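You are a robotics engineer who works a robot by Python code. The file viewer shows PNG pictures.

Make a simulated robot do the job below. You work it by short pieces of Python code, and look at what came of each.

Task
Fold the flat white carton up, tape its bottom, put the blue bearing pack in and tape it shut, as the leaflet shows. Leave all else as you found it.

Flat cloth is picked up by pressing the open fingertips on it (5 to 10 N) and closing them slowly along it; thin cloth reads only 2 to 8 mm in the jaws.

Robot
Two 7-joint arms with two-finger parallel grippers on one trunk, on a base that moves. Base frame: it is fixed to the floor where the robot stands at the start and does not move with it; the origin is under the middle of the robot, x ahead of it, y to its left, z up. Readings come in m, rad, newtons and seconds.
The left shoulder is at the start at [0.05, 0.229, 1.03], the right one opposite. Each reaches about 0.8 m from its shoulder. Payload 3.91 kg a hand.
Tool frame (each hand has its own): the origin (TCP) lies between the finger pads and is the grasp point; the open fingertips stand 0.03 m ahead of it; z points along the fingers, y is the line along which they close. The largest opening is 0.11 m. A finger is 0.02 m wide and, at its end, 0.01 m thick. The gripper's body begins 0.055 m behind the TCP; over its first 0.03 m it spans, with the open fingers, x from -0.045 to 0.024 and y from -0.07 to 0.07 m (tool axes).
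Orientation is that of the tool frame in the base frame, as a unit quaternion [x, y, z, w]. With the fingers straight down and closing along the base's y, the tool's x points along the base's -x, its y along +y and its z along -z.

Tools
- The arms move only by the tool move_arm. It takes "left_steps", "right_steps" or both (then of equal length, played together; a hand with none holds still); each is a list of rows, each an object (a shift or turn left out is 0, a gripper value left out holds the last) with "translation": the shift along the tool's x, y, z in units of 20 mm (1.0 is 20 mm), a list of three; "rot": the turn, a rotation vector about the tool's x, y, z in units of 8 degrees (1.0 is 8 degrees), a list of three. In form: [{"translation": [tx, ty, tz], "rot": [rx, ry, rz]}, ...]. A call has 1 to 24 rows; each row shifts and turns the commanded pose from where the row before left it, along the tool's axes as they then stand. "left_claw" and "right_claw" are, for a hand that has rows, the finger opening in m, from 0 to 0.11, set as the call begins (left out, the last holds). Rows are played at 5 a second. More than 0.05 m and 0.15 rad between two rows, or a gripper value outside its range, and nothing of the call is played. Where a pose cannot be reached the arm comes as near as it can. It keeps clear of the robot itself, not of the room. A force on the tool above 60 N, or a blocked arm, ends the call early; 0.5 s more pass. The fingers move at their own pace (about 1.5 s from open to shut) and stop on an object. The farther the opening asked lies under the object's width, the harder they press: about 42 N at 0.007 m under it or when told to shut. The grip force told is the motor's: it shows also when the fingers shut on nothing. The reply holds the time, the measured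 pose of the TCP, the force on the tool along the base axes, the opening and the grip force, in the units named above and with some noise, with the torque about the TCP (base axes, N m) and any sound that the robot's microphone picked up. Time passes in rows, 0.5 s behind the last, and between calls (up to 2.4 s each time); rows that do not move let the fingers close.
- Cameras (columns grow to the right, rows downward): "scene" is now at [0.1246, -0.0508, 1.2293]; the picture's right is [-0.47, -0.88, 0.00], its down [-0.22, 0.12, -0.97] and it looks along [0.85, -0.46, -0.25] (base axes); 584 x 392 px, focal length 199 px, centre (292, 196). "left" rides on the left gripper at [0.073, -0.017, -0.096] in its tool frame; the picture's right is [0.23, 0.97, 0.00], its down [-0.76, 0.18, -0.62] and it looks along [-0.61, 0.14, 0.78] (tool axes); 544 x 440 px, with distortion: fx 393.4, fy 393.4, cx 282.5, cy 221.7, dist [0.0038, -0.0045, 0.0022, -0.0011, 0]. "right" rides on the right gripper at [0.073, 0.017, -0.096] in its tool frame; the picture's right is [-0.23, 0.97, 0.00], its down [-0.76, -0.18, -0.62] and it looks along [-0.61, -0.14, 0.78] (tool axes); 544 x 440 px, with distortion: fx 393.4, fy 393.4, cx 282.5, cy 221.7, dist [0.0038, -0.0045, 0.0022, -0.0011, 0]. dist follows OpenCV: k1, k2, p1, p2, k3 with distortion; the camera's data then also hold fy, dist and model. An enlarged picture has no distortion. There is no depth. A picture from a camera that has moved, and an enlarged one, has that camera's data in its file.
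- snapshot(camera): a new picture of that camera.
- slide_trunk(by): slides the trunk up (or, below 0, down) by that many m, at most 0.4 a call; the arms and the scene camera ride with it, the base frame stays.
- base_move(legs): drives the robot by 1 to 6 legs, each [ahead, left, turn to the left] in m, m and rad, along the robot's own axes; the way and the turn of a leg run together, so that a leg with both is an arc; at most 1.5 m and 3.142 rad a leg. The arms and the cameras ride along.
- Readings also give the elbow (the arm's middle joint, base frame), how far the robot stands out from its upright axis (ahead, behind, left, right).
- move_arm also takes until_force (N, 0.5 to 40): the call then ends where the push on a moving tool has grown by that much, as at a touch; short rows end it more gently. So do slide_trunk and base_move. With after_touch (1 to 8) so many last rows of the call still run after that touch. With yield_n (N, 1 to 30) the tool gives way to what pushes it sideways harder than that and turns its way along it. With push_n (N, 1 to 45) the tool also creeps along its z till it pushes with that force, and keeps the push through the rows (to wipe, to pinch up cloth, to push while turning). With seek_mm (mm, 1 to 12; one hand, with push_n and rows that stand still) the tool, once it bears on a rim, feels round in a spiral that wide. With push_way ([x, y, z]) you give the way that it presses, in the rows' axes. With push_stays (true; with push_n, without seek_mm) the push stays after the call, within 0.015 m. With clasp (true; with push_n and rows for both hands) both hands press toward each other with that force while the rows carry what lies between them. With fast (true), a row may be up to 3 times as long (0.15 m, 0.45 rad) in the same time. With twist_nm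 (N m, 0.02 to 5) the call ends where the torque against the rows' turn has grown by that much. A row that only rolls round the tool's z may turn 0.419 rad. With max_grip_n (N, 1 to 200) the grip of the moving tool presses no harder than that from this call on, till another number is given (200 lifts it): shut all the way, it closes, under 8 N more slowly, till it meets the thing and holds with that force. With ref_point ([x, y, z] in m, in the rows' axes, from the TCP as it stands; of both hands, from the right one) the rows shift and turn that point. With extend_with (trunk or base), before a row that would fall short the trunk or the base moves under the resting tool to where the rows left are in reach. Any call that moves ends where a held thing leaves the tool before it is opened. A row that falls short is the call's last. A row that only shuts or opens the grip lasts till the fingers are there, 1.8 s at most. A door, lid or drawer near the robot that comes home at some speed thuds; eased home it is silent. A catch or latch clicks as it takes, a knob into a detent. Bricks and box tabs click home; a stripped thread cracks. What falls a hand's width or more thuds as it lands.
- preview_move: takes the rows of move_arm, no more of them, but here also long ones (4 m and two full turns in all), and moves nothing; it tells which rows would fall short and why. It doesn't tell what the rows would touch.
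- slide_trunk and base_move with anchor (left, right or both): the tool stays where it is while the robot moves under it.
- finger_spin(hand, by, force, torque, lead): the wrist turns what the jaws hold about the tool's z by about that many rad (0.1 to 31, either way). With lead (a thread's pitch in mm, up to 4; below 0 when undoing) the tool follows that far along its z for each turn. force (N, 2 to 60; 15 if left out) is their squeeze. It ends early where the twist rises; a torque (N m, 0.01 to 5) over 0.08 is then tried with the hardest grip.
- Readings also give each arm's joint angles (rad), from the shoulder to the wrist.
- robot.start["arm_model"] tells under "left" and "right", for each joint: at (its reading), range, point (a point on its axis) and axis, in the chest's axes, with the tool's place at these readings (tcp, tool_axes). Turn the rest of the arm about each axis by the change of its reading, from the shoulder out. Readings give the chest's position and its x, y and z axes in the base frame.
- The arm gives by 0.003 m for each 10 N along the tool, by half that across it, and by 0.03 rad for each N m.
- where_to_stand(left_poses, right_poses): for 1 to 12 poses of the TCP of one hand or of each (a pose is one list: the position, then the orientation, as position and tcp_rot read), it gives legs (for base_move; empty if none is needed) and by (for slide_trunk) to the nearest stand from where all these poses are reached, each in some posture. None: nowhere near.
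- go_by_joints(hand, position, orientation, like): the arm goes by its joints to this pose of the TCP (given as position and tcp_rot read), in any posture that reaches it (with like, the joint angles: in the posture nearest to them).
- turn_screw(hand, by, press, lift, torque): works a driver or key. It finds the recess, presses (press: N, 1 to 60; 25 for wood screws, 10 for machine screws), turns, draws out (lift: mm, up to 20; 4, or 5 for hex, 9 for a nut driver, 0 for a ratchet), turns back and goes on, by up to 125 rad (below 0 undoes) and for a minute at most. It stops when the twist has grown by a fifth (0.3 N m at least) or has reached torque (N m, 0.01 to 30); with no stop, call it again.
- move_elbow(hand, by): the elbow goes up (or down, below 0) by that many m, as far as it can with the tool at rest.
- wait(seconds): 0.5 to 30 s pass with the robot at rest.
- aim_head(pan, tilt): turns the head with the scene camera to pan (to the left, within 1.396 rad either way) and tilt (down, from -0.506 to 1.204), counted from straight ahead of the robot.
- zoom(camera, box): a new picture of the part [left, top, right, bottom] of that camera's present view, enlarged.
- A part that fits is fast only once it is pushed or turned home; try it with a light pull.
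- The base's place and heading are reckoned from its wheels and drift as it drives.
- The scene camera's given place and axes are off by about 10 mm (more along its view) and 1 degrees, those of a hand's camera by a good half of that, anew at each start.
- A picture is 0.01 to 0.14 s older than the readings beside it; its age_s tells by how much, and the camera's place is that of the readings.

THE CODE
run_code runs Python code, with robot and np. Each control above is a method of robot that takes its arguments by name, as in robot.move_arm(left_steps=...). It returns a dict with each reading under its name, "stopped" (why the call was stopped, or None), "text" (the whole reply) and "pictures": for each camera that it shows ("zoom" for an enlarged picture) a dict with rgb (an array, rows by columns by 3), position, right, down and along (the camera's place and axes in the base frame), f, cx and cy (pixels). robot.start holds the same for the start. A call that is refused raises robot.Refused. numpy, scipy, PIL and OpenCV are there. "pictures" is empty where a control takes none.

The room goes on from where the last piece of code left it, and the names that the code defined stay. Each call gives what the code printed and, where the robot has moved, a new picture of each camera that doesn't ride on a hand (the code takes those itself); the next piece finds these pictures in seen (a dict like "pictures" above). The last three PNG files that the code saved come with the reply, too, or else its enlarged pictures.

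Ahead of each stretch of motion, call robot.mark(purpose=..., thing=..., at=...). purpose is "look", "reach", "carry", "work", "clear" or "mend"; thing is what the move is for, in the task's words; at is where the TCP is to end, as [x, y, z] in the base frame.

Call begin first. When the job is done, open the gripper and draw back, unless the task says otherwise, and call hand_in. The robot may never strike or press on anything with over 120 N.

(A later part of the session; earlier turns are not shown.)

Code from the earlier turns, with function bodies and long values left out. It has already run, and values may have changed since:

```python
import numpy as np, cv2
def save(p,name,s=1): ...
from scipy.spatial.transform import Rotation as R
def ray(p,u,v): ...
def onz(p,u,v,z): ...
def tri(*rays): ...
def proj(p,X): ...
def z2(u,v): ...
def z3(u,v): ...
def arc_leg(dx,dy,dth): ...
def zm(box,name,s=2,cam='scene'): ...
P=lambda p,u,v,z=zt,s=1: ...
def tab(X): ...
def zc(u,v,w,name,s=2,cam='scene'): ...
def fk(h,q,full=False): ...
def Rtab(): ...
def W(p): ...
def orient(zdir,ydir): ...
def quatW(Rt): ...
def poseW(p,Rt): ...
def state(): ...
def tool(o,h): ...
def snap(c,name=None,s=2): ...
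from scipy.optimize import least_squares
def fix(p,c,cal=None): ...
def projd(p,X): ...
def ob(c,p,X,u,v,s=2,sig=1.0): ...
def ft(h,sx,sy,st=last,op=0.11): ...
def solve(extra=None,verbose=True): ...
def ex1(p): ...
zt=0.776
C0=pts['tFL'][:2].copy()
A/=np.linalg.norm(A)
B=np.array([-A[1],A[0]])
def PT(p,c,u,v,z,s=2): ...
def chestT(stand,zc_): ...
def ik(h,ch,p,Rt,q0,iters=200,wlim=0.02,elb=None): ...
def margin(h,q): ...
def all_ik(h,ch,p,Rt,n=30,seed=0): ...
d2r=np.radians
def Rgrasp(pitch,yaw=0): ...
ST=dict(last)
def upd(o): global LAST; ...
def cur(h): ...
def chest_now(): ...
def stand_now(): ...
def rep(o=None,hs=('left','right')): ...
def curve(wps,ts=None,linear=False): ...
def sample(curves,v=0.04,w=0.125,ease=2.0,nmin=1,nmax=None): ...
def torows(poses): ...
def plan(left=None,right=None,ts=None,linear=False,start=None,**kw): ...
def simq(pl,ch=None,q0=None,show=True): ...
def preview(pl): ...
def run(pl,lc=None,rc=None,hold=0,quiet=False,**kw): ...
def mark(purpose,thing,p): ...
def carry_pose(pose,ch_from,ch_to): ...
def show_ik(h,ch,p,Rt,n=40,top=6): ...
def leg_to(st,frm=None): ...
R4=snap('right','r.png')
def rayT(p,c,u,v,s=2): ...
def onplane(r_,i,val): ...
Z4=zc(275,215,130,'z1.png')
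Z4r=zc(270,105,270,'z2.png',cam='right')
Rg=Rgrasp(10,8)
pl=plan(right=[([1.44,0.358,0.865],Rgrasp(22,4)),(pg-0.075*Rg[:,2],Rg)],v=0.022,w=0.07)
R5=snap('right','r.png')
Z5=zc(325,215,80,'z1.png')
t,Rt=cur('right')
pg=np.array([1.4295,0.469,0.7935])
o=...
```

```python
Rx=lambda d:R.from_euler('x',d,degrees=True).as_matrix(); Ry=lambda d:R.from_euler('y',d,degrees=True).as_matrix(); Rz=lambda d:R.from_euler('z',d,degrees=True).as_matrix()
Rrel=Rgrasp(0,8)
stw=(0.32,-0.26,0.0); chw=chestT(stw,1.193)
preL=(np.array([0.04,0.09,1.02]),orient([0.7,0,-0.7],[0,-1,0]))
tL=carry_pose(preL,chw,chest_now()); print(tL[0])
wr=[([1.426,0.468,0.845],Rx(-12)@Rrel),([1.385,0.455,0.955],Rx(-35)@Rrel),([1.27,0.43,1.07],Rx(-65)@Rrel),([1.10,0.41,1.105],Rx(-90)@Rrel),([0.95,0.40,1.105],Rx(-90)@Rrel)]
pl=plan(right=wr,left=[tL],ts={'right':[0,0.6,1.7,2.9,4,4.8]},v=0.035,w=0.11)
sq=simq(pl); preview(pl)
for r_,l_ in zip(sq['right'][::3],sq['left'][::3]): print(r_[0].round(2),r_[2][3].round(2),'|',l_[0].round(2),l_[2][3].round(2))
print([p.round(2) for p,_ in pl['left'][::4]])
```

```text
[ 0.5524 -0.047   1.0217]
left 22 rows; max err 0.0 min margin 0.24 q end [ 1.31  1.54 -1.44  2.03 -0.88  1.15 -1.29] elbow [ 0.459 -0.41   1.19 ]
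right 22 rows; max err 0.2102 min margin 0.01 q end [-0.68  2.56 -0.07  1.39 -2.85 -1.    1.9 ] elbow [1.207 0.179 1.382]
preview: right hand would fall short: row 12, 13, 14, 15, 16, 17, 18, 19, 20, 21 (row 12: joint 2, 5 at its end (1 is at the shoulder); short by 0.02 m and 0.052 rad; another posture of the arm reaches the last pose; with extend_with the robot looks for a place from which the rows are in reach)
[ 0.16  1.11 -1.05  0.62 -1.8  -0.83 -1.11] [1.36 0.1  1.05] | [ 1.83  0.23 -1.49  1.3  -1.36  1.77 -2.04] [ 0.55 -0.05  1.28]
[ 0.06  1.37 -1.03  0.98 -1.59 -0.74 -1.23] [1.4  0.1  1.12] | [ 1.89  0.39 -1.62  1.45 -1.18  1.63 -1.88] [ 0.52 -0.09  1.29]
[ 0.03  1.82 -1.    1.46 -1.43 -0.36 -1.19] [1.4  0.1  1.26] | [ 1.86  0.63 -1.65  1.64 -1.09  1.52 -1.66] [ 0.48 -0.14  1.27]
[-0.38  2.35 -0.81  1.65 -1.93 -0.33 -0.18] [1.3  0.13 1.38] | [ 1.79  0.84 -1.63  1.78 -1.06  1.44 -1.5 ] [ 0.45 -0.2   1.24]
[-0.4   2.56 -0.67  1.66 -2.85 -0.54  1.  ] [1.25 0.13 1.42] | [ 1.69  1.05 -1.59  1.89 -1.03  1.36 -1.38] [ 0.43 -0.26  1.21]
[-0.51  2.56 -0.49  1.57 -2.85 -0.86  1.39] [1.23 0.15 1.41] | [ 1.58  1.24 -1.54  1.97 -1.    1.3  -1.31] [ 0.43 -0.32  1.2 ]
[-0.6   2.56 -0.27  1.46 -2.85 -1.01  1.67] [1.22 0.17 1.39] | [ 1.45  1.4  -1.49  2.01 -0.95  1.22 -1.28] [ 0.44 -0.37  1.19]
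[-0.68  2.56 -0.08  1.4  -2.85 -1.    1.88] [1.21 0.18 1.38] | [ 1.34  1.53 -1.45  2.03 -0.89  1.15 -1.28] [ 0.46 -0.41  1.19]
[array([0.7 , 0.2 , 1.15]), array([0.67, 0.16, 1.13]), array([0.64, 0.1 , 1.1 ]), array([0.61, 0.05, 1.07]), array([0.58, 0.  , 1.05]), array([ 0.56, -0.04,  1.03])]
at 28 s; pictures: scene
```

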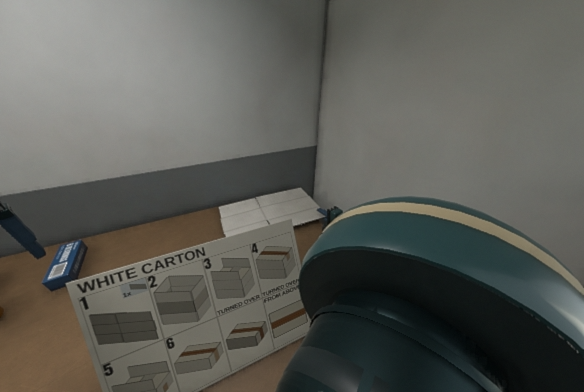

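```python
cart=np.array([[x,y,0] for x in(-0.428,0.017) for y in(-0.036,0.241)])
def cart_pts(p,Rt): return p+cart@(Rt@Rrel.T).T
res=[]
for y1 in(0,-8,-14,-20):
  for (a2,b2) in((1.385,0.455),(1.40,0.42),(1.35,0.42)):
    for (a3,b3,z3_) in((1.27,0.43,1.07),(1.34,0.42,1.05)):
      wr=[([1.426,0.466,0.845],Rx(-12)@Rrel),([a2,b2,0.945],Rz(y1*0.7)@Rx(-35)@Rrel),([a3,b3,z3_],Rz(y1)@Rx(-65)@Rrel),([1.15,0.41,1.095],Rz(y1*0.5)@Rx(-90)@Rrel),([0.95,0.40,1.10],Rx(-90)@Rrel)]
      pl=plan(right=wr,ts=[0,0.6,1.7,2.9,4,4.9],v=0.035,w=0.11)
      sq=simq(pl,show=False)['right']; Q=np.array([r_[0] for r_ in sq])
      cp=np.array([cart_pts(*x) for x in pl['right']])
      pv=robot.preview_move(right_steps=torows(pl['right']))['text'] if len(pl['right'])<=25 else 'long'
      print(y1,a2,b2,a3,'err',round(max(r_[1] for r_ in sq),3),'q5',Q[:,4].min().round(2),Q[:,4].max().round(2),'end',Q[-1].round(2),'elb',max(r_[2][3][0] for r_ in sq).round(3),'bmax',cp[:,:,1].max().round(3),pv[:60])
```

```text
0 1.385 0.455 1.27 err 0.21 q5 -2.85 -1.43 end [-0.69  2.56 -0.07  1.4  -2.85 -0.99  1.9 ] elb 1.409 bmax 0.71 right hand would fall short: row 12, 13, 14, 15, 16, 17, 18,
0 1.385 0.455 1.34 err 0.21 q5 -2.85 -1.41 end [-0.69  2.56 -0.07  1.4  -2.85 -0.99  1.9 ] elb 1.409 bmax 0.71 right hand would fall short: row 13, 14, 15, 16, 17, 18, 19,
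0 1.4 0.42 1.27 err 0.21 q5 -2.85 -1.36 end [-0.69  2.56 -0.07  1.4  -2.85 -0.99  1.9 ] elb 1.409 bmax 0.71 right hand would fall short: row 12, 13, 14, 15, 16, 17, 18,
0 1.4 0.42 1.34 err 0.21 q5 -2.85 -1.35 end [-0.69  2.56 -0.07  1.4  -2.85 -0.99  1.9 ] elb 1.409 bmax 0.71 right hand would fall short: row 13, 14, 15, 16, 17, 18, 19,
0 1.35 0.42 1.27 err 0.0 q5 -1.8 -0.8 end [-0.87  2.49  0.69  1.36 -0.85  1.23 -0.7 ] elb 1.409 bmax 0.71 every row is in reach
0 1.35 0.42 1.34 err 0.0 q5 -1.8 -0.84 end [-0.88  2.49  0.7   1.36 -0.86  1.23 -0.69] elb 1.415 bmax 0.71 every row is in reach
-8 1.385 0.455 1.27 err 0.0 q5 -1.8 -0.75 end [-0.87  2.49  0.69  1.36 -0.85  1.23 -0.69] elb 1.409 bmax 0.71 every row is in reach
-8 1.385 0.455 1.34 err 0.0 q5 -1.8 -0.82 end [-0.88  2.49  0.69  1.36 -0.85  1.23 -0.69] elb 1.409 bmax 0.71 every row is in reach
-8 1.4 0.42 1.27 err 0.0 q5 -1.8 -0.83 end [-0.88  2.49  0.69  1.36 -0.86  1.23 -0.69] elb 1.409 bmax 0.71 every row is in reach
-8 1.4 0.42 1.34 err 0.0 q5 -1.8 -0.85 end [-0.88  2.49  0.7   1.36 -0.86  1.23 -0.69] elb 1.418 bmax 0.71 every row is in reach
-8 1.35 0.42 1.27 err 0.0 q5 -1.8 -0.48 end [-0.87  2.49  0.69  1.36 -0.85  1.23 -0.7 ] elb 1.409 bmax 0.71 every row is in reach
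-8 1.35 0.42 1.34 err 0.0 q5 -1.8 -0.65 end [-0.87  2.49  0.69  1.36 -0.85  1.23 -0.7 ] elb 1.409 bmax 0.71 every row is in reach
-14 1.385 0.455 1.27 err 0.0 q5 -1.8 -0.37 end [-0.87  2.49  0.69  1.36 -0.85  1.23 -0.7 ] elb 1.409 bmax 0.723 every row is in reach
-14 1.385 0.455 1.34 err 0.0 q5 -1.8 -0.51 end [-0.87  2.49  0.69  1.36 -0.85  1.23 -0.69] elb 1.409 bmax 0.723 every row is in reach
-14 1.4 0.42 1.27 err 0.0 q5 -1.8 -0.63 end [-0.87  2.49  0.69  1.36 -0.85  1.23 -0.69] elb 1.409 bmax 0.71 every row is in reach
-14 1.4 0.42 1.34 err 0.0 q5 -1.8 -0.81 end [-0.88  2.49  0.69  1.36 -0.85  1.23 -0.69] elb 1.409 bmax 0.71 every row is in reach
-14 1.35 0.42 1.27 err 0.0 q5 -1.8 -0.2 end [-0.87  2.49  0.68  1.36 -0.85  1.23 -0.7 ] elb 1.409 bmax 0.71 every row is in reach
-14 1.35 0.42 1.34 err 0.0 q5 -1.8 -0.36 end [-0.87  2.49  0.69  1.36 -0.85  1.23 -0.69] elb 1.409 bmax 0.71 long
-20 1.385 0.455 1.27 err 0.005 q5 -1.8 -0.08 end [-0.87  2.49  0.69  1.36 -0.85  1.23 -0.7 ] elb 1.409 bmax 0.747 every row is in reach
-20 1.385 0.455 1.34 err 0.0 q5 -1.8 -0.2 end [-0.87  2.49  0.69  1.36 -0.85  1.23 -0.69] elb 1.409 bmax 0.749 long
-20 1.4 0.42 1.27 err 0.0 q5 -1.8 -0.3 end [-0.87  2.49  0.69  1.36 -0.85  1.23 -0.69] elb 1.409 bmax 0.715 every row is in reach
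-20 1.4 0.42 1.34 err 0.0 q5 -1.8 -0.45 end [-0.87  2.49  0.69  1.36 -0.85  1.23 -0.69] elb 1.409 bmax 0.714 every row is in reach
-20 1.35 0.42 1.27 err 0.011 q5 -1.8 0.06 end [-0.87  2.49  0.69  1.36 -0.85  1.23 -0.7 ] elb 1.409 bmax 0.714 every row is in reach
-20 1.35 0.42 1.34 err 0.0 q5 -1.8 -0.1 end [-0.87  2.49  0.69  1.36 -0.85  1.23 -0.7 ] elb 1.409 bmax 0.715 long
at 28 s; pictures: scene
```

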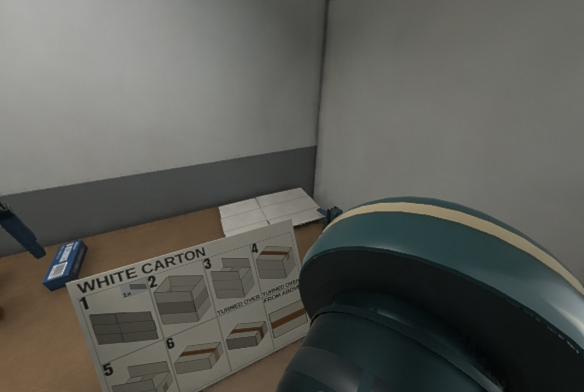

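```python
y1=-8
wr=[([1.426,0.466,0.845],Rx(-12)@Rrel),([1.355,0.425,0.948],Rz(y1*0.7)@Rx(-35)@Rrel),([1.27,0.425,1.07],Rz(y1)@Rx(-65)@Rrel),([1.13,0.41,1.10],Rz(y1*0.5)@Rx(-90)@Rrel),([0.95,0.40,1.105],Rx(-90)@Rrel)]
pl=plan(right=wr,left=[tL],ts={'right':[0,0.6,1.7,2.9,4,4.9]},v=0.035,w=0.11)
simq(pl); pv=preview(pl)
if 'every row' in pv['text']:
    mark('carry','flat white carton',[0.95,0.40,1.105])
    o=run(pl)
    R7=snap('right','r.png')
```

```text
left 23 rows; max err 0.0 min margin 0.24 q end [ 1.3   1.54 -1.43  2.03 -0.88  1.15 -1.29] elbow [ 0.459 -0.41   1.19 ]
right 23 rows; max err 0.0 min margin 0.07 q end [-0.87  2.5   0.69  1.36 -0.85  1.24 -0.7 ] elbow [1.198 0.204 1.348]
preview: every row is in reach
t 32.8 stopped: None
left [ 0.551  -0.0469  1.0234] z [ 0.619  0.339 -0.708] y [ 0.484 -0.875  0.004] F [ 0.1 -0.2  0.6] M [0.   0.01 0.02] open 0.11 0.1
   q [1.283, 1.539, -1.4, 2.028, -0.881, 1.159, -1.283] elbow [ 0.46  -0.409  1.192]
right [0.946  0.4062 1.098 ] z [-0.12  -0.024 -0.992] y [-0.005  1.    -0.024] F [-0.5 -0.9 -0.6] M [-0.01 -0.26  0.03] open 0.007 42.0
   q [-0.901, 2.534, 0.682, 1.295, -0.812, 1.26, -0.731] elbow [1.183 0.209 1.346]
   | left joints allow a turn about the tool's z of: [1.571, -4.189]
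   | right joints allow a turn about the tool's z of: [3.665, -2.269]
   left off target [-1.5  0.1  1.7] mm [-0.2 -0.  -0.2] deg
   right off target [-4.   6.2 -7. ] mm [-1.4 -1.1  0.3] deg
at 33 s; pictures: scene, r.png
```

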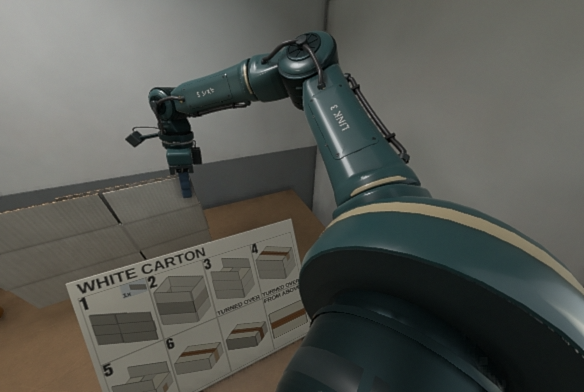

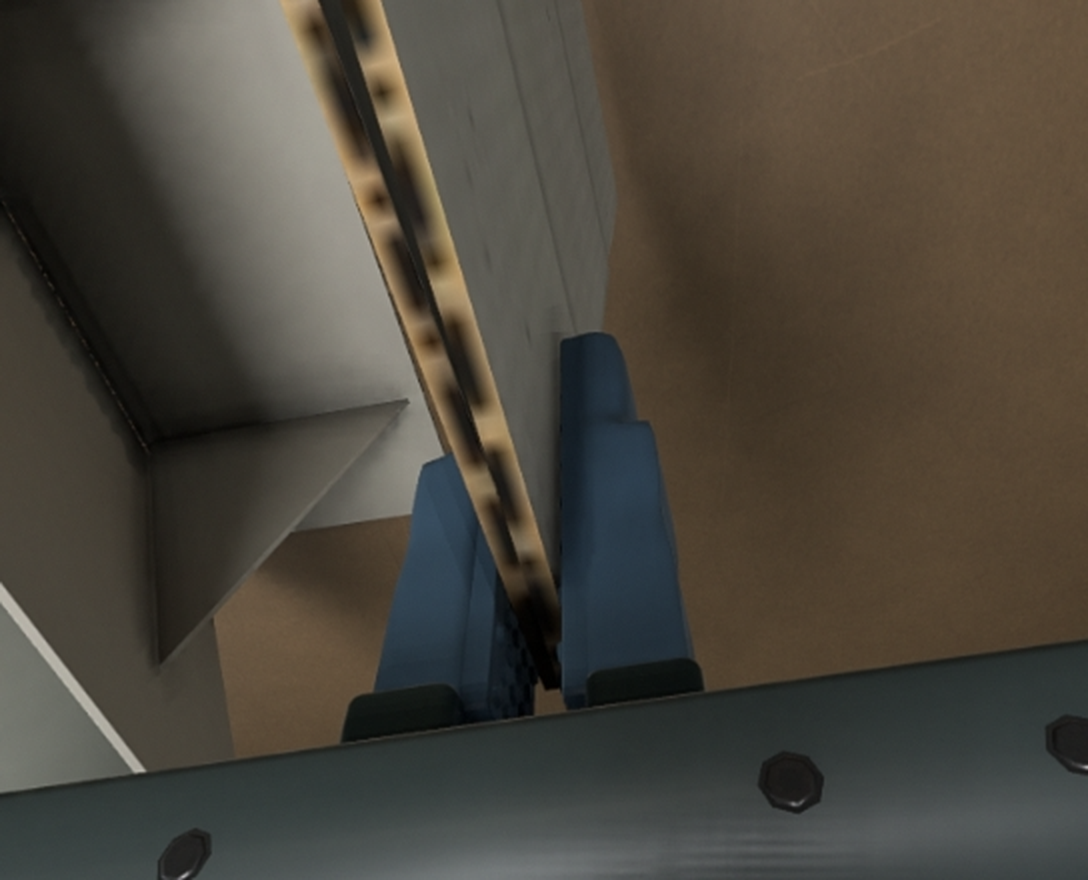

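```python
mark('carry','flat white carton',[0.60,0.29,1.10])
o=upd(robot.aim_head(pan=0.0,tilt=0.62))
S8=snap('scene'); im=cv2.resize(S8['rgb'],None,fx=2,fy=2,interpolation=cv2.INTER_CUBIC)
def draw(im,p,c,pts,col=(255,0,0),s=2,line=False):
    uv=[(projd(fix(p,c),W(X))+0.5)*s-0.5 for X in pts]
    for u,v in uv: cv2.circle(im,(int(round(u)),int(round(v))),2,col,-1)
    if line:
        for i in range(len(uv)-1): cv2.line(im,tuple(np.round(uv[i]).astype(int)),tuple(np.round(uv[i+1]).astype(int)),col,1,cv2.LINE_AA)
    return uv
cp=cart_pts(*cur('right')); print(cp); draw(im,S8,'scene',cp); save(im,'s.png')
L8=snap('left','l.png')
```

```text
[[0.5191 0.4037 1.1312]
 [0.5213 0.3978 0.8543]
 [0.964  0.4059 1.1347]
 [0.9663 0.3999 0.8578]]
at 34 s; pictures: scene, s.png, l.png
```

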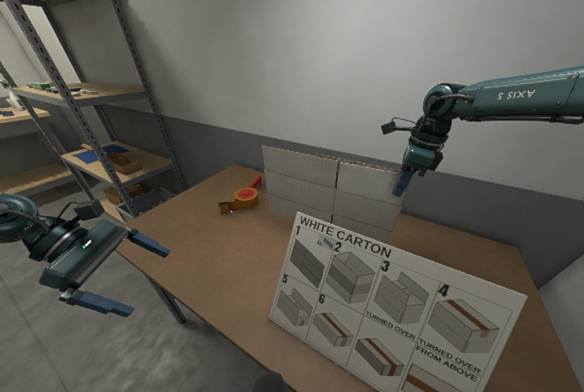

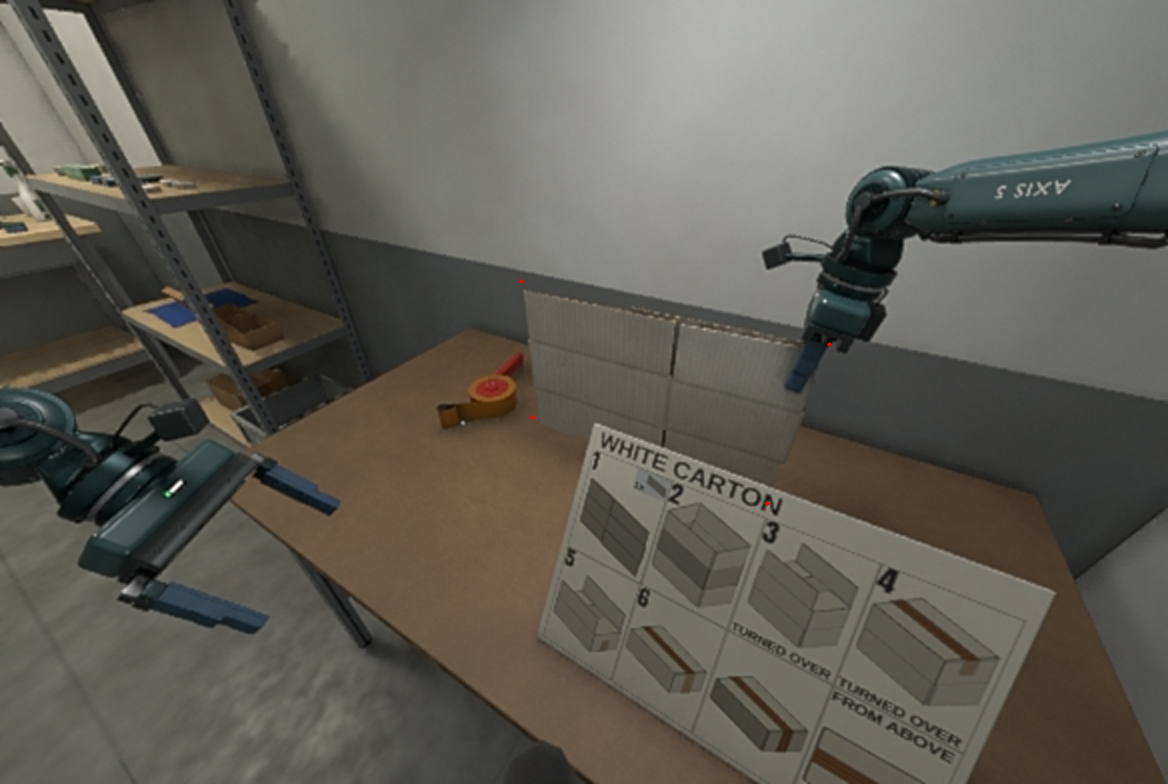

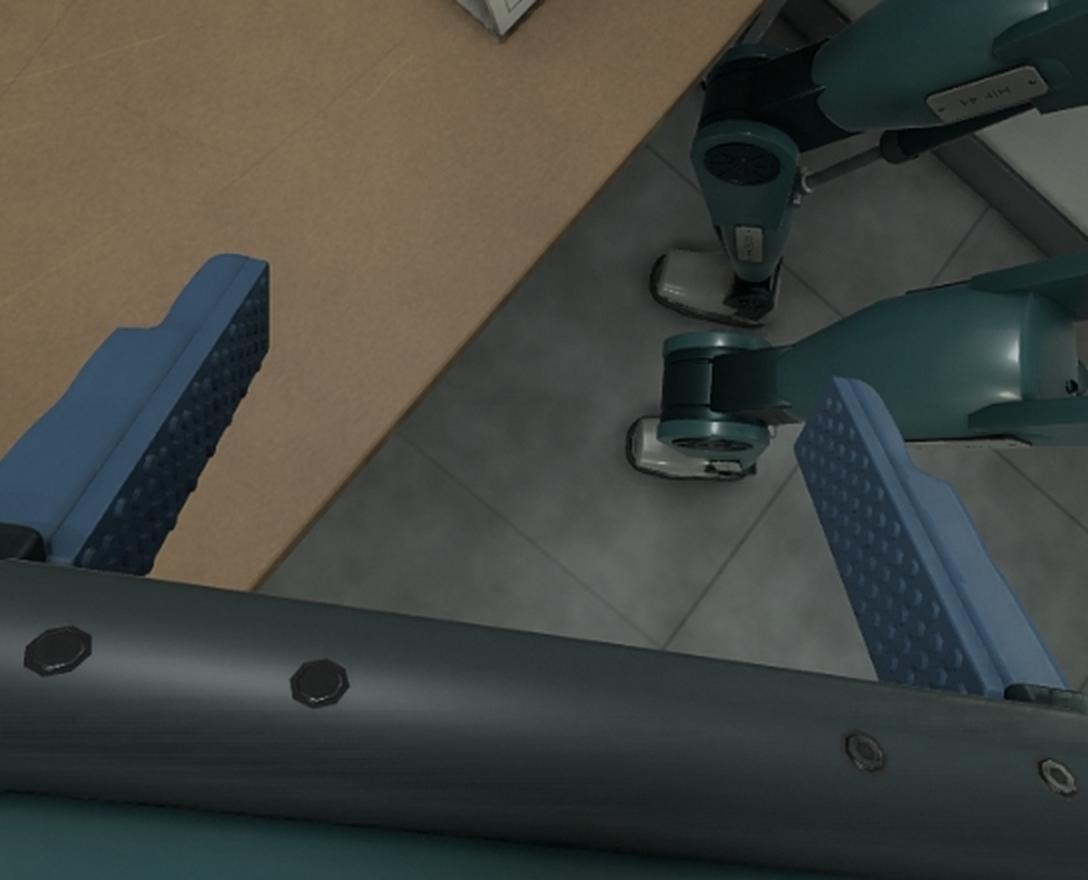

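```python
leg=leg_to(stw); print(leg)
a0,b0,h0=stand_now(); ch=chest_now()
for f in np.linspace(0,1,7):
    th=leg[2]*f; V=np.array([[np.sin(th),-(1-np.cos(th))],[1-np.cos(th),np.sin(th)]])/leg[2]
    d=V@np.array(leg[:2]); st=(a0-np.sin(h0)*d[0]-np.cos(h0)*d[1],b0+np.cos(h0)*d[0]-np.sin(h0)*d[1],h0+th)
    ps=carry_pose(cur('right'),ch,chestT(st,1.248)); cp=cart_pts(*ps); print(np.round(st,2),cp[1].round(2),cp[3].round(2))
upd(robot.slide_trunk(by=0.055))
o=upd(robot.base_move(legs=[leg])); rep(o); print(stand_now())
S9=snap('scene'); im=cv2.resize(S9['rgb'],None,fx=2,fy=2,interpolation=cv2.INTER_CUBIC)
cp=cart_pts(*cur('right')); print(cp); draw(im,S9,'scene',cp); draw(im,S9,'scene',[[0,0,zt],[0,0.7426,zt],[0.737,0.0867,zt+.003],[0.7363,0.2382,1.0404]],(0,255,0)); save(im,'s.png')
```

```text
[0.11981639136633439, 0.6448524809155984, -0.5092729583815578]
[ 0.97 -0.21  0.51] [0.52 0.4  0.91] [0.97 0.4  0.91]
[ 0.86 -0.24  0.42] [0.47 0.41 0.91] [0.91 0.37 0.91]
[ 0.76 -0.27  0.34] [0.42 0.42 0.91] [0.86 0.34 0.91]
[ 0.65 -0.28  0.25] [0.37 0.43 0.91] [0.8  0.32 0.91]
[ 0.54 -0.28  0.17] [0.32 0.45 0.91] [0.74 0.3  0.91]
[ 0.43 -0.28  0.08] [0.27 0.47 0.91] [0.68 0.29 0.91]
[ 0.32 -0.26  0.  ] [0.23 0.49 0.91] [0.62 0.28 0.91]
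t 41.3 stopped: None
left [0.0376 0.0913 1.0243] z [ 0.707 -0.002 -0.707] y [-0.    -1.     0.002] F [ 0.2 -0.8  0. ] M [0. 0. 0.] open 0.11 0.1
   q [1.285, 1.539, -1.398, 2.03, -0.881, 1.162, -1.279] elbow [-0.218 -0.18   1.191]
right [0.6033 0.2947 1.1006] z [-0.124  0.042 -0.991] y [ 0.48   0.877 -0.023] F [-0.5 -0.2 -1.9] M [-0.11 -0.25  0.01] open 0.007 42.0
   q [-0.897, 2.527, 0.684, 1.299, -0.808, 1.258, -0.735] elbow [0.719 0.005 1.347]
   | stops so far: 1
(np.float64(0.3230986396915751), np.float64(-0.2629301866003898), np.float64(0.0032729583815577223))
[[0.228  0.5012 1.1322]
 [0.2274 0.4942 0.8553]
 [0.6183 0.2874 1.1368]
 [0.6177 0.2804 0.8599]]
at 41 s; pictures: scene, s.png
```

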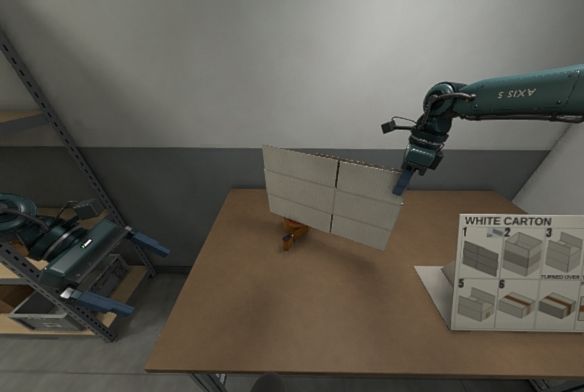

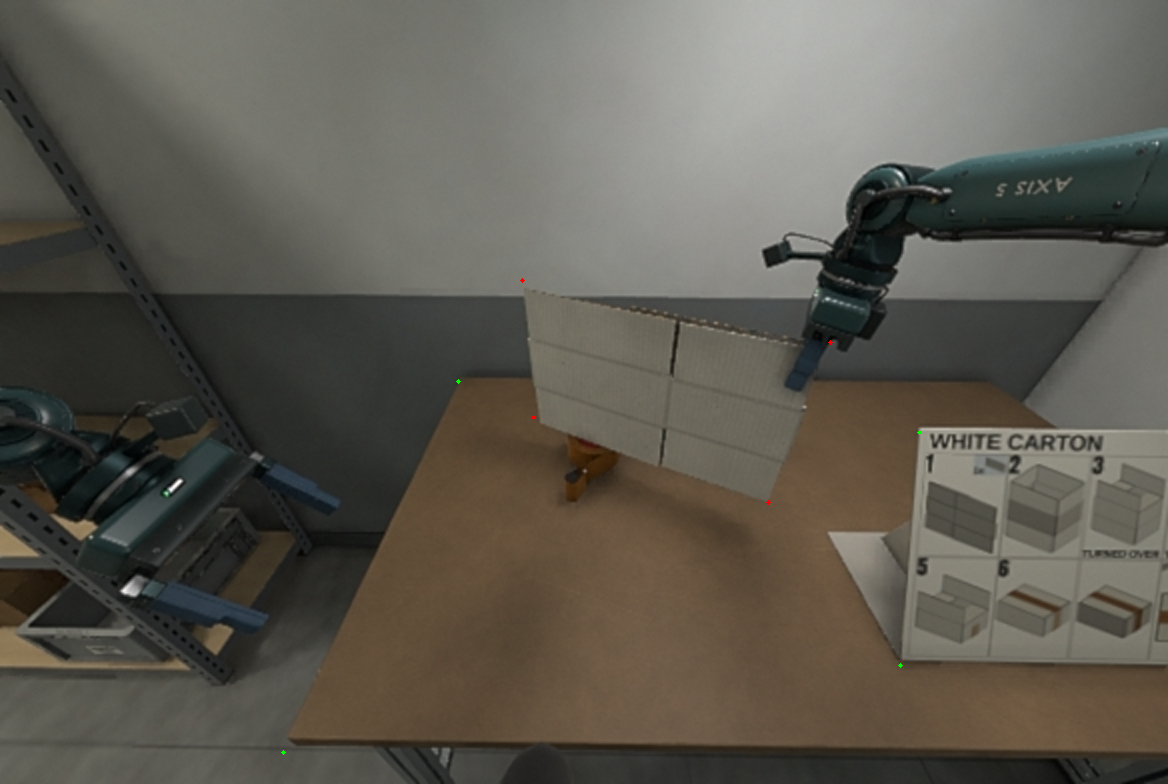

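```python
print(LAST['text'])
Z9=zc(295,225,110,'z1.png'); Z9b=zc(335,195,190,'z2.png')
for n,uv in dict(FL=(289,741),BL=(461,377),lBL=(902,659),lTL=(919,429),lbase=(828,532),e=(1160,753)).items(): print(n,PT(S9,'scene',*uv,1.0404 if n=='lTL' else zt))
```

```text
time: 41.3
left_position: [0.7122, 0.1564, 1.0243]
left_tcp_rot: [0.772, -0.507, 0.319, 0.211]
left_ft_force: [-0.7, -0.5, 0.0]
left_torque: [0.0, 0.0, 0.0]
left_opening: 0.11
left_grip_force: 0.1
left_joint angles: [1.285, 1.539, -1.398, 2.03, -0.881, 1.162, -1.279]
left_elbow: [0.3617, 0.2832, 1.1906]
right_position: [1.1232, -0.2823, 1.1006]
right_tcp_rot: [0.738, 0.671, 0.04, -0.052]
right_ft_force: [-0.4, 0.4, -1.9]
right_torque: [-0.27, 0.0, 0.01]
right_opening: 0.007
right_grip_force: 42.0
right_joint angles: [-0.897, 2.527, 0.684, 1.299, -0.808, 1.258, -0.735]
right_elbow: [0.9033, -0.5029, 1.3471]
trunk travel left (down, up): [-0.414, 0.089]
robot x, y, heading: [0.5002, -0.2462, 0.411]
stands out: [0.624, 0.295, 0.598, 0.469]
chest position: [0.5024, -0.2417, 1.1943]
chest axes: [[0.9164, 0.4003, -0.0002], [-0.4003, 0.9164, -0.0002], [0.0001, 0.0002, 1.0]]
head pan, tilt: [-0.002, 0.62]
stops so far: 1
FL [0.0005 0.0095 0.776 ]
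BL [0.0024 0.7599 0.776 ]
lBL [0.7457 0.0948 0.776 ]
lTL [0.7405 0.2443 1.0404]
lbase [0.7446 0.2865 0.776 ]
e [0.9737 0.0025 0.776 ]
at 41 s; pictures: z1.png, z2.png
```

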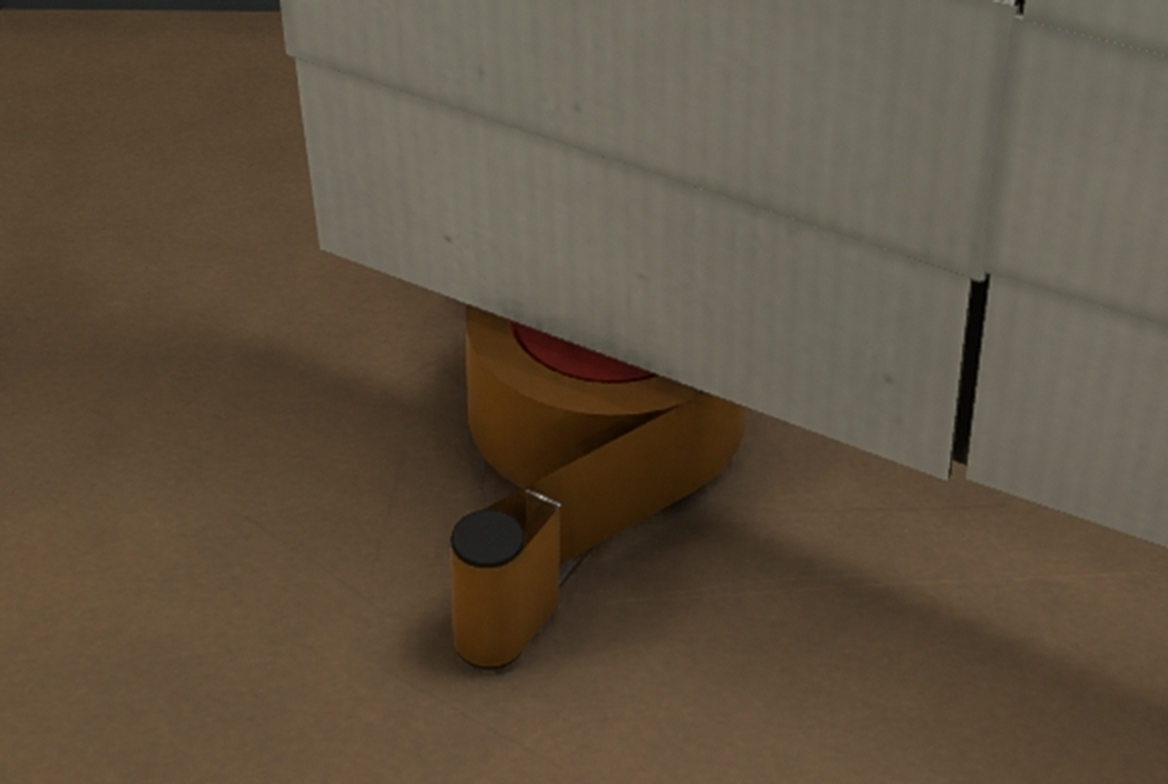

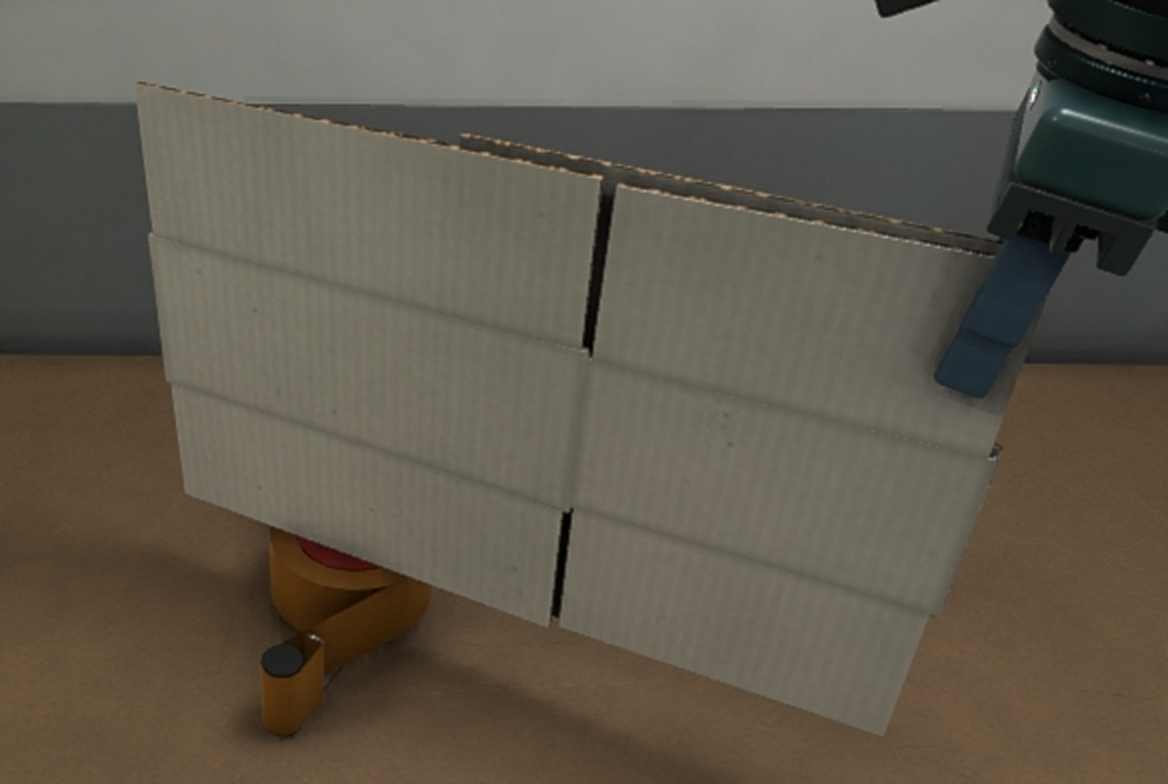

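```python
Ze1=zc(170,350,110,'z1.png',s=1); Ze2=zc(500,345,160,'z2.png',s=1)
def edge_pts(p,u0,u1,v0,v1,n=12,sign=-1):
    g=p['rgb'].astype(float); g=g[...,0]*1.0+g[...,1]*0.5; g=cv2.GaussianBlur(g,(9,1),0); out=[]
    for u in np.linspace(u0,u1,n).astype(int):
        d=sign*np.gradient(g[v0:v1,u]); i=int(np.argmax(d[1:-1]))+1; den=d[i-1]-2*d[i]+d[i+1]
        out.append((u,v0+i+(0.5*(d[i-1]-d[i+1])/den if den else 0)))
    return out
ep=[PT(S9,'scene',u,v,0.779,1) for u,v in edge_pts(S9,160,575,364,382,30)]; ep=np.array(ep)
k=np.polyfit(ep[:,0],ep[:,1],1); print('front edge',k,np.std(ep[:,1]-np.polyval(k,ep[:,0])))
def reframe(org,ang):
    global C0,A,B
    C0=W([org[0],org[1],0])[:2]; A2=np.cos(ang)*A+np.sin(ang)*B; A=A2; B=np.array([-A[1],A[0]])
fl_=PT(S9,'scene',289,741,0.779); print(fl_)
reframe([fl_[0],np.polyval(k,fl_[0])],np.arctan(k[0])); zt=0.779
print(stand_now())
print('roller',PT(Z9,'scene',487,538,zt+0.052),'blade',PT(Z9,'scene',559,504,zt+0.052),PT(Z9,'scene',528,490,zt+0.052))
for n,uv in dict(BL=(461,377),lBL=(902,659),lbase=(828,532)).items(): print(n,PT(S9,'scene',*uv,zt))
t,Rt=cur('right'); Rc=Rt@Rrel.T
obs=[((137,83),'TL'),((185,493),'BL'),((884,736),'BR'),((149,234),'HL1'),((166,381),'HL2'),((996,457),'HR1'),((934,614),'HR2'),((609,180),'ST'),((555,626),'SB'),((589,352),'SH1'),((567,511),'SH2')]
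def cm(x):
    dl,ox,oy,Ln,L_,f_,H_,bend,yaw=x
    Hh=2*f_+H_
    P_={'TL':(-Ln+.003,0),'BL':(-Ln+.003,Hh),'BR':(-.003,Hh),'HL1':(-Ln,f_),'HL2':(-Ln,f_+H_),'HR1':(0,f_),'HR2':(0,f_+H_),'ST':(-Ln+L_,0),'SB':(-Ln+L_,Hh),'SH1':(-Ln+L_,f_),'SH2':(-Ln+L_,f_+H_),'FM':(-Ln,Hh/2),'FR':(0,Hh/2)}
    out={}
    for n,(x_,y_) in P_.items():
        zz=-0.0035-(0.004 if n[0]=='S' else 0)+bend*max(0,y_-f_)+yaw*x_
        if n[0]=='F': zz+=0.0035
        v=R.from_euler('z',dl).as_matrix()@np.array([x_+ox,y_+oy,zz]); out[n]=t+Rc@v
    return out
def rs(x):
    m=cm(x); r_=[(projd(fix(Z9b,'scene'),W(m[n]))*2+0.5-np.array(uv))/2 for uv,n in obs]
    return np.r_[np.ravel(r_),(x[1]-0.0165)/0.003,(x[2]+0.0355)/0.003,(x[3]-0.441)/0.003,(2*x[5]+x[6]-0.279)/0.002,x[7]/0.03,x[8]/0.02]
s=least_squares(rs,[0,0.0165,-0.0355,0.443,0.26,0.09,0.10,0,0],x_scale=0.01); print(s.x,np.degrees(s.x[0]),s.fun.round(1)); xc=s.x
for n,v in cm(xc).items(): print(n,v)
```

```text
front edge [-0.0086  0.0112] 0.0001344265140172854
[0.0022 0.0087 0.779 ]
(np.float64(0.3232268971454499), np.float64(-0.2713021106622328), np.float64(0.011908177953246002))
roller [0.3046 0.3458 0.831 ] blade [0.3283 0.3614 0.831 ] [0.3177 0.3677 0.831 ]
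BL [-0.0045  0.7442  0.779 ]
lBL [0.7406 0.0889 0.779 ]
lbase [0.7379 0.2796 0.779 ]
[-0.0145  0.0169 -0.0285  0.4394  0.2605  0.0898  0.0994  0.0595  0.0006] -0.8313023199501822 [ 0.6  0.3 -0.2 -0.7 -0.8  0.4 -0.8  1.5  0.1 -0.8  0.4 -2.1  0.4  1.5  0.6 -0.7 -0.   0.5 -1.2  0.6  0.8 -1.1  0.1  2.3 -0.5 -0.   2.   0. ]
TL [0.2269 0.4844 1.1187]
BL [0.2353 0.4854 0.8397]
BR [0.6173 0.2809 0.8504]
HL1 [0.2253 0.4829 1.0289]
HL2 [0.2291 0.485  0.9295]
HR1 [0.6125 0.2757 1.0398]
HR2 [0.6164 0.2777 0.9404]
ST [0.4519 0.3594 1.1252]
SB [0.4603 0.3604 0.8462]
SH1 [0.4529 0.3565 1.0355]
SH2 [0.4568 0.3586 0.936 ]
FM [0.2289 0.487  0.9791]
FR [0.6161 0.2798 0.99  ]
at 41 s; pictures: z1.png, z2.png
```

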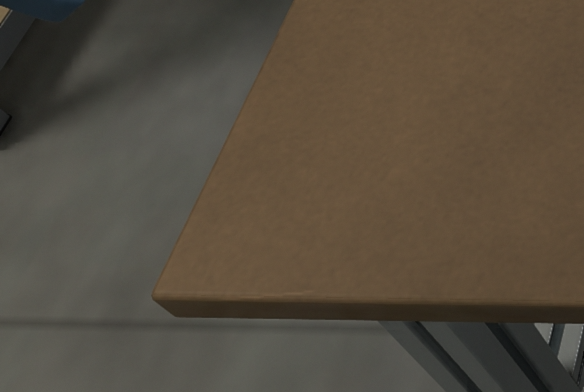

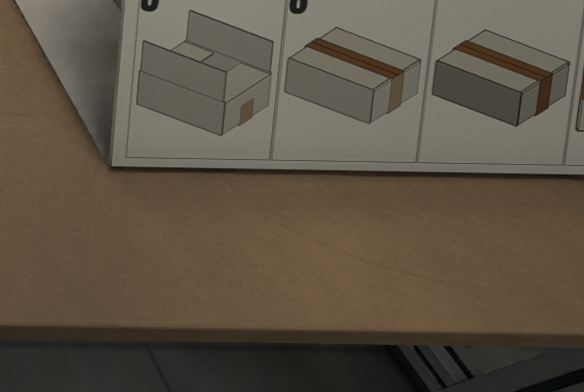

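```python
m=cm(xc); t,Rt=cur('right')
Rb=(Rt@Rrel.T)@R.from_euler('z',xc[0]).as_matrix()@R.from_euler('x',0.04).as_matrix()
mid=(m['FM']+m['FR'])/2
G_R=Rb.T@Rt; G_p=Rb.T@(t-mid)     # right TCP in the carton's frame
print(G_p)
def right_for(c,ang):
    Rb_=Rz(ang)@Rx(-90); return np.array(c)+Rb_@G_p,Rb_@G_R
def dirv(ang): return np.array([np.cos(d2r(ang)),np.sin(d2r(ang)),0])
def sideL(ang): return orient(dirv(ang),-dirv(ang+90))
def sideR(ang): return orient(-dirv(ang),dirv(ang+90))
ang=-15; c=np.array([0.33,0.16,zt+0.14])
P0=c-0.22*dirv(ang); P2=c+0.22*dirv(ang)
pl=plan(right=[right_for([0.40,0.29,1.0],-25),right_for([0.345,0.19,0.965],-17),right_for(c+[0,0,0.012],ang)],left=[(P0-0.075*dirv(ang),sideL(ang))],v=0.025,w=0.08)
sq=simq(pl); preview(pl)
print(pl['right'][-1][0])
q0={h:sq[h][-1][0] for h in sq}
u=dirv(ang); up=np.array([0,0,1.]); corner=P2+0.14*up
def swing(deg): return Rz(ang)@Ry(deg)@Rz(-ang)@orient(-up,dirv(ang+90))
print(swing(90)-sideR(ang))
pl2=plan(right=[(corner+0.012*u-0.02*up,swing(45)),(P2+0.0*u+0.03*up,swing(85)),(P2-0.045*u,sideR(ang))],left=[(P0+0.05*u,sideL(ang))],start={h:pl[h][-1] for h in pl})
sq2=simq(pl2,q0=q0)
for r_ in sq2['right'][::2]: print(r_[0].round(2),r_[2][3].round(2),r_[2][5].round(2))
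```

```text
[ 0.2027 -0.111   0.0016]
left 13 rows; max err 0.0505 min margin 0.01 q end [ 1.07  0.39 -1.32  0.06 -0.39  2.   -2.12] elbow [-0.014  0.038  1.058]
right 13 rows; max err 0.0 min margin 0.05 q end [-0.69  2.29  0.63  2.15 -1.09  1.01 -0.4 ] elbow [ 0.772 -0.064  1.349]
preview: left hand would fall short: row 13 (row 13: joint 6 at its end (1 is at the shoulder); short by 0.006 m and 0.017 rad; the last pose is in reach with the trunk moved by -0.05 m; with extend_with the robot looks for a place from which the rows are in reach)
[0.5263 0.1091 1.042 ]
[[-0. -0.  0.]
 [ 0. -0.  0.]
 [ 0.  0. -0.]]
left 15 rows; max err 0.0506 min margin 0.01 q end [ 0.89  0.64 -1.23  0.97 -0.39  1.54 -1.94] elbow [-0.082 -0.017  1.035]
right 15 rows; max err 0.1146 min margin 0.01 q end [-1.14  2.36  0.18  1.83  1.1   1.24 -2.99] elbow [ 0.763 -0.002  1.269]
[-0.69  2.29  0.63  2.15 -1.09  1.01 -0.39] [ 0.77 -0.06  1.35] [0.56 0.11 1.23]
[-0.65  2.17  0.58  2.18 -1.09  0.95 -0.47] [ 0.8  -0.09  1.33] [0.59 0.1  1.22]
[-0.56  1.94  0.47  2.21 -1.06  0.88 -0.65] [ 0.83 -0.13  1.29] [0.64 0.08 1.21]
[-0.47  1.72  0.36  2.21 -1.    0.84 -0.86] [ 0.85 -0.17  1.23] [0.68 0.07 1.18]
[-0.44  1.56  0.23  2.17 -0.85  0.77 -1.13] [ 0.86 -0.19  1.19] [0.7  0.06 1.13]
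[-0.78  1.72  0.22  2.06 -0.08  0.63 -1.99] [ 0.85 -0.16  1.22] [0.72 0.06 1.06]
[-1.14  2.02  0.2   1.9   0.7   0.95 -2.78] [ 0.82 -0.08  1.23] [0.73 0.06 0.98]
[-1.14  2.33  0.17  1.83  1.07  1.23 -2.99] [ 0.77 -0.01  1.27] [0.69 0.11 1.  ]
at 41 s; pictures: scene
```

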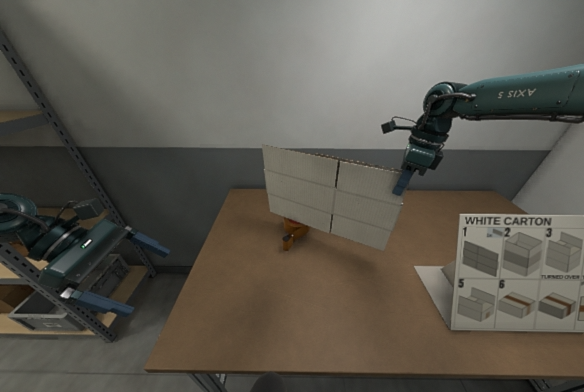

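```python
ang=-7; c=np.array([0.33,0.155,zt+0.14]); u=dirv(ang)
P0=c-0.22*u; P2=c+0.22*u
pl=plan(right=[right_for([0.40,0.29,1.0],-23),right_for([0.345,0.19,0.968],-11),right_for(c+[0,0,0.012],ang)],left=[(P0-0.062*u+[0,-0.02,0.03],orient([0.97,-0.08,-0.2],-dirv(ang+90))),(P0-0.055*u+[0,0,0.0],sideL(ang))],ts={'left':[0,3,4]},v=0.025,w=0.08)
sq=simq(pl); pv=preview(pl)
if 'every row' in pv['text']:
    mark('carry','flat white carton',pl['right'][-1][0])
    o=run(pl,lc=0.04)
    L10=snap('left','l.png'); S10=snap('scene'); Z10=zc(285,265,260,'z1.png')
```

```text
left 13 rows; max err 0.0 min margin 0.39 q end [ 0.82  0.85 -1.19  0.97 -0.31  1.61 -2.01] elbow [-0.133 -0.059  1.05 ]
right 13 rows; max err 0.0 min margin 0.05 q end [-0.74  2.32  0.65  2.04 -1.04  1.04 -0.62] elbow [ 0.765 -0.052  1.347]
preview: every row is in reach
t 44.3 stopped: None
left [0.0589 0.1883 0.9211] z [ 0.993 -0.12  -0.002] y [-0.12  -0.993 -0.   ] F [-1.4  0.7  0.7] M [0.   0.   0.01] open 0.0406 0.1
   q [0.904, 0.871, -1.368, 0.977, -0.195, 1.59, -2.066] elbow [-0.137 -0.053  1.066]
right [0.5308 0.1313 1.0425] z [-0.16  -0.021 -0.987] y [ 0.119  0.992 -0.041] F [ 0.9  0.1 -1.7] M [-0.04 -0.25  0.  ] open 0.007 41.8
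   q [-0.719, 2.347, 0.614, 2.042, -1.011, 1.007, -0.637] elbow [ 0.76  -0.049  1.352]
   | left joints allow a turn about the tool's z of: [1.047, -5.411]
   | right joints allow a turn about the tool's z of: [3.84, -2.443]
   | stops so far: 1
   left off target [ 1.8 -0.2  2.1] mm [0.  0.1 0.1] deg
   right off target [-0.7 -0.6  0.5] mm [-0.   0.2  0.1] deg
at 44 s; pictures: scene, l.png, z1.png
```

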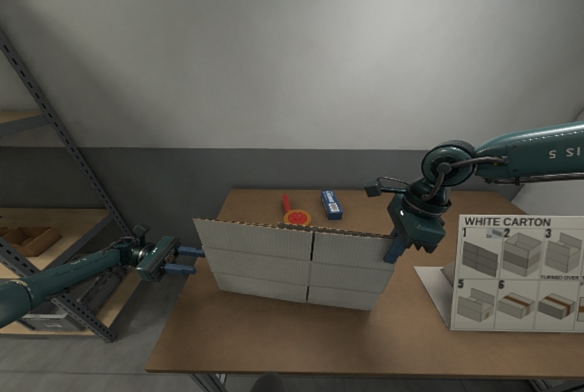

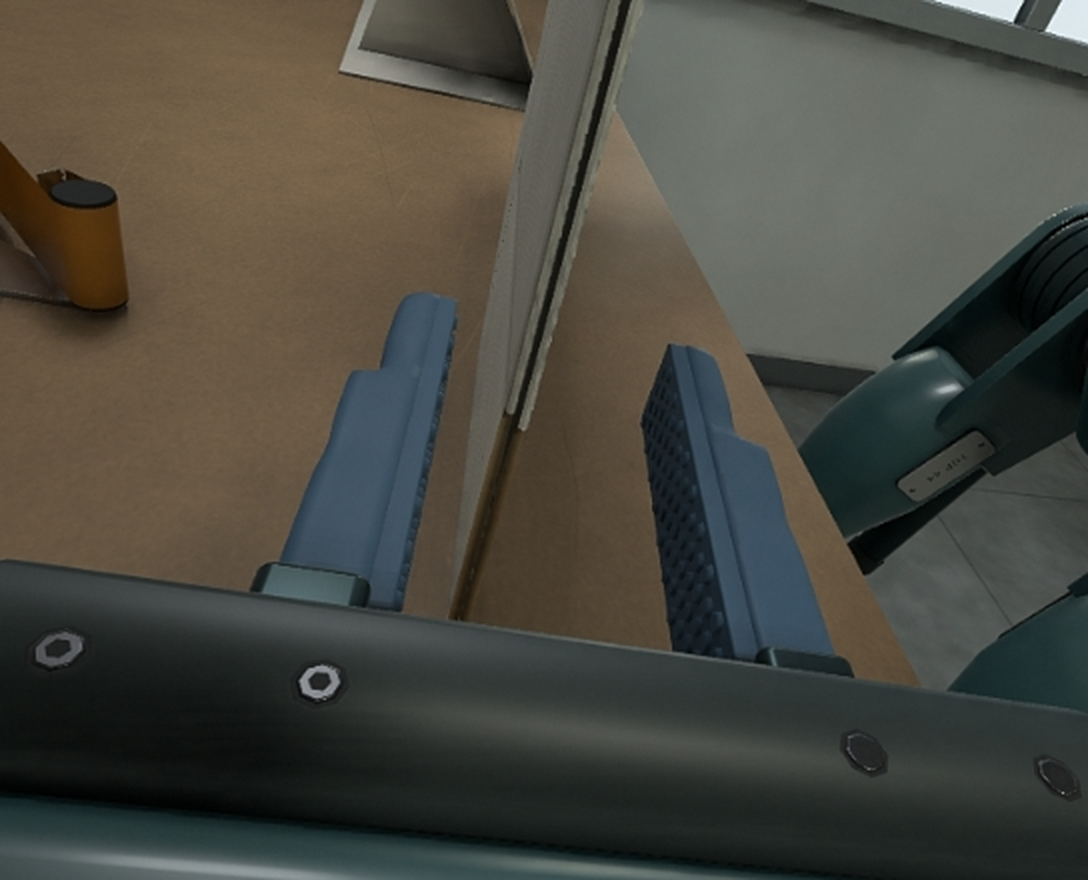

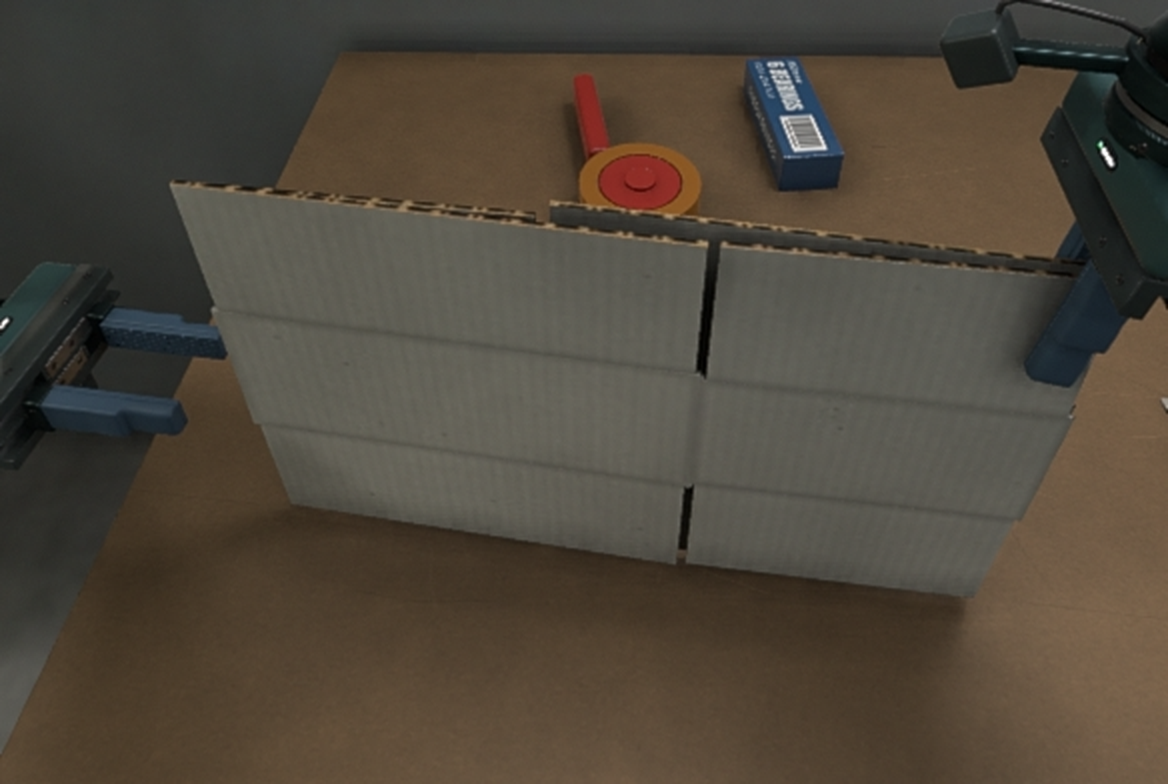

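```python
STa=dict(ST)
Zt=zc(185,262,60,'z1.png'); Zlc=zc(270,200,160,'z2.png',cam='left'); Zlr=zc(60,120,120,'z3.png',cam='left')
for sx in(1,-1):
    for sy in(1,-1): print(sx,sy,projd(fix(Zt,'scene'),ft('left',sx,sy,STa,0.0406))*2+.5,projd(fix(Zlc,'left'),ft('left',sx,sy,STa,0.0406))*2+.5)
print(tri(rayT(L10,'left',524,430),rayT(Z10,'scene',253,422)))
print(tri(rayT(L10,'left',84,193),rayT(Z9,'scene',487,538)),tri(rayT(L10,'left',340,72),rayT(S9,'scene',828,532)))
```

```text
1 1 [776.2564 454.2132] [981.6153 241.2339]
1 -1 [932.9094 199.9454] [264.9501  94.5536]
-1 1 [818.0861 548.6436] [879.8562 518.1138]
-1 -1 [968.8413 294.0559] [214.6537 393.3549]
(array([0.1121, 0.1801, 0.8846]), [0.001671165560304543, 0.001671165560304604])
(array([0.3049, 0.3432, 0.8357]), [0.0012717668271016941, 0.0012717668271014966]) (array([0.735 , 0.2769, 0.7832]), [0.0003030267379060169, 0.0003030267379059303])
at 44 s; pictures: z1.png, z2.png, z3.png
```

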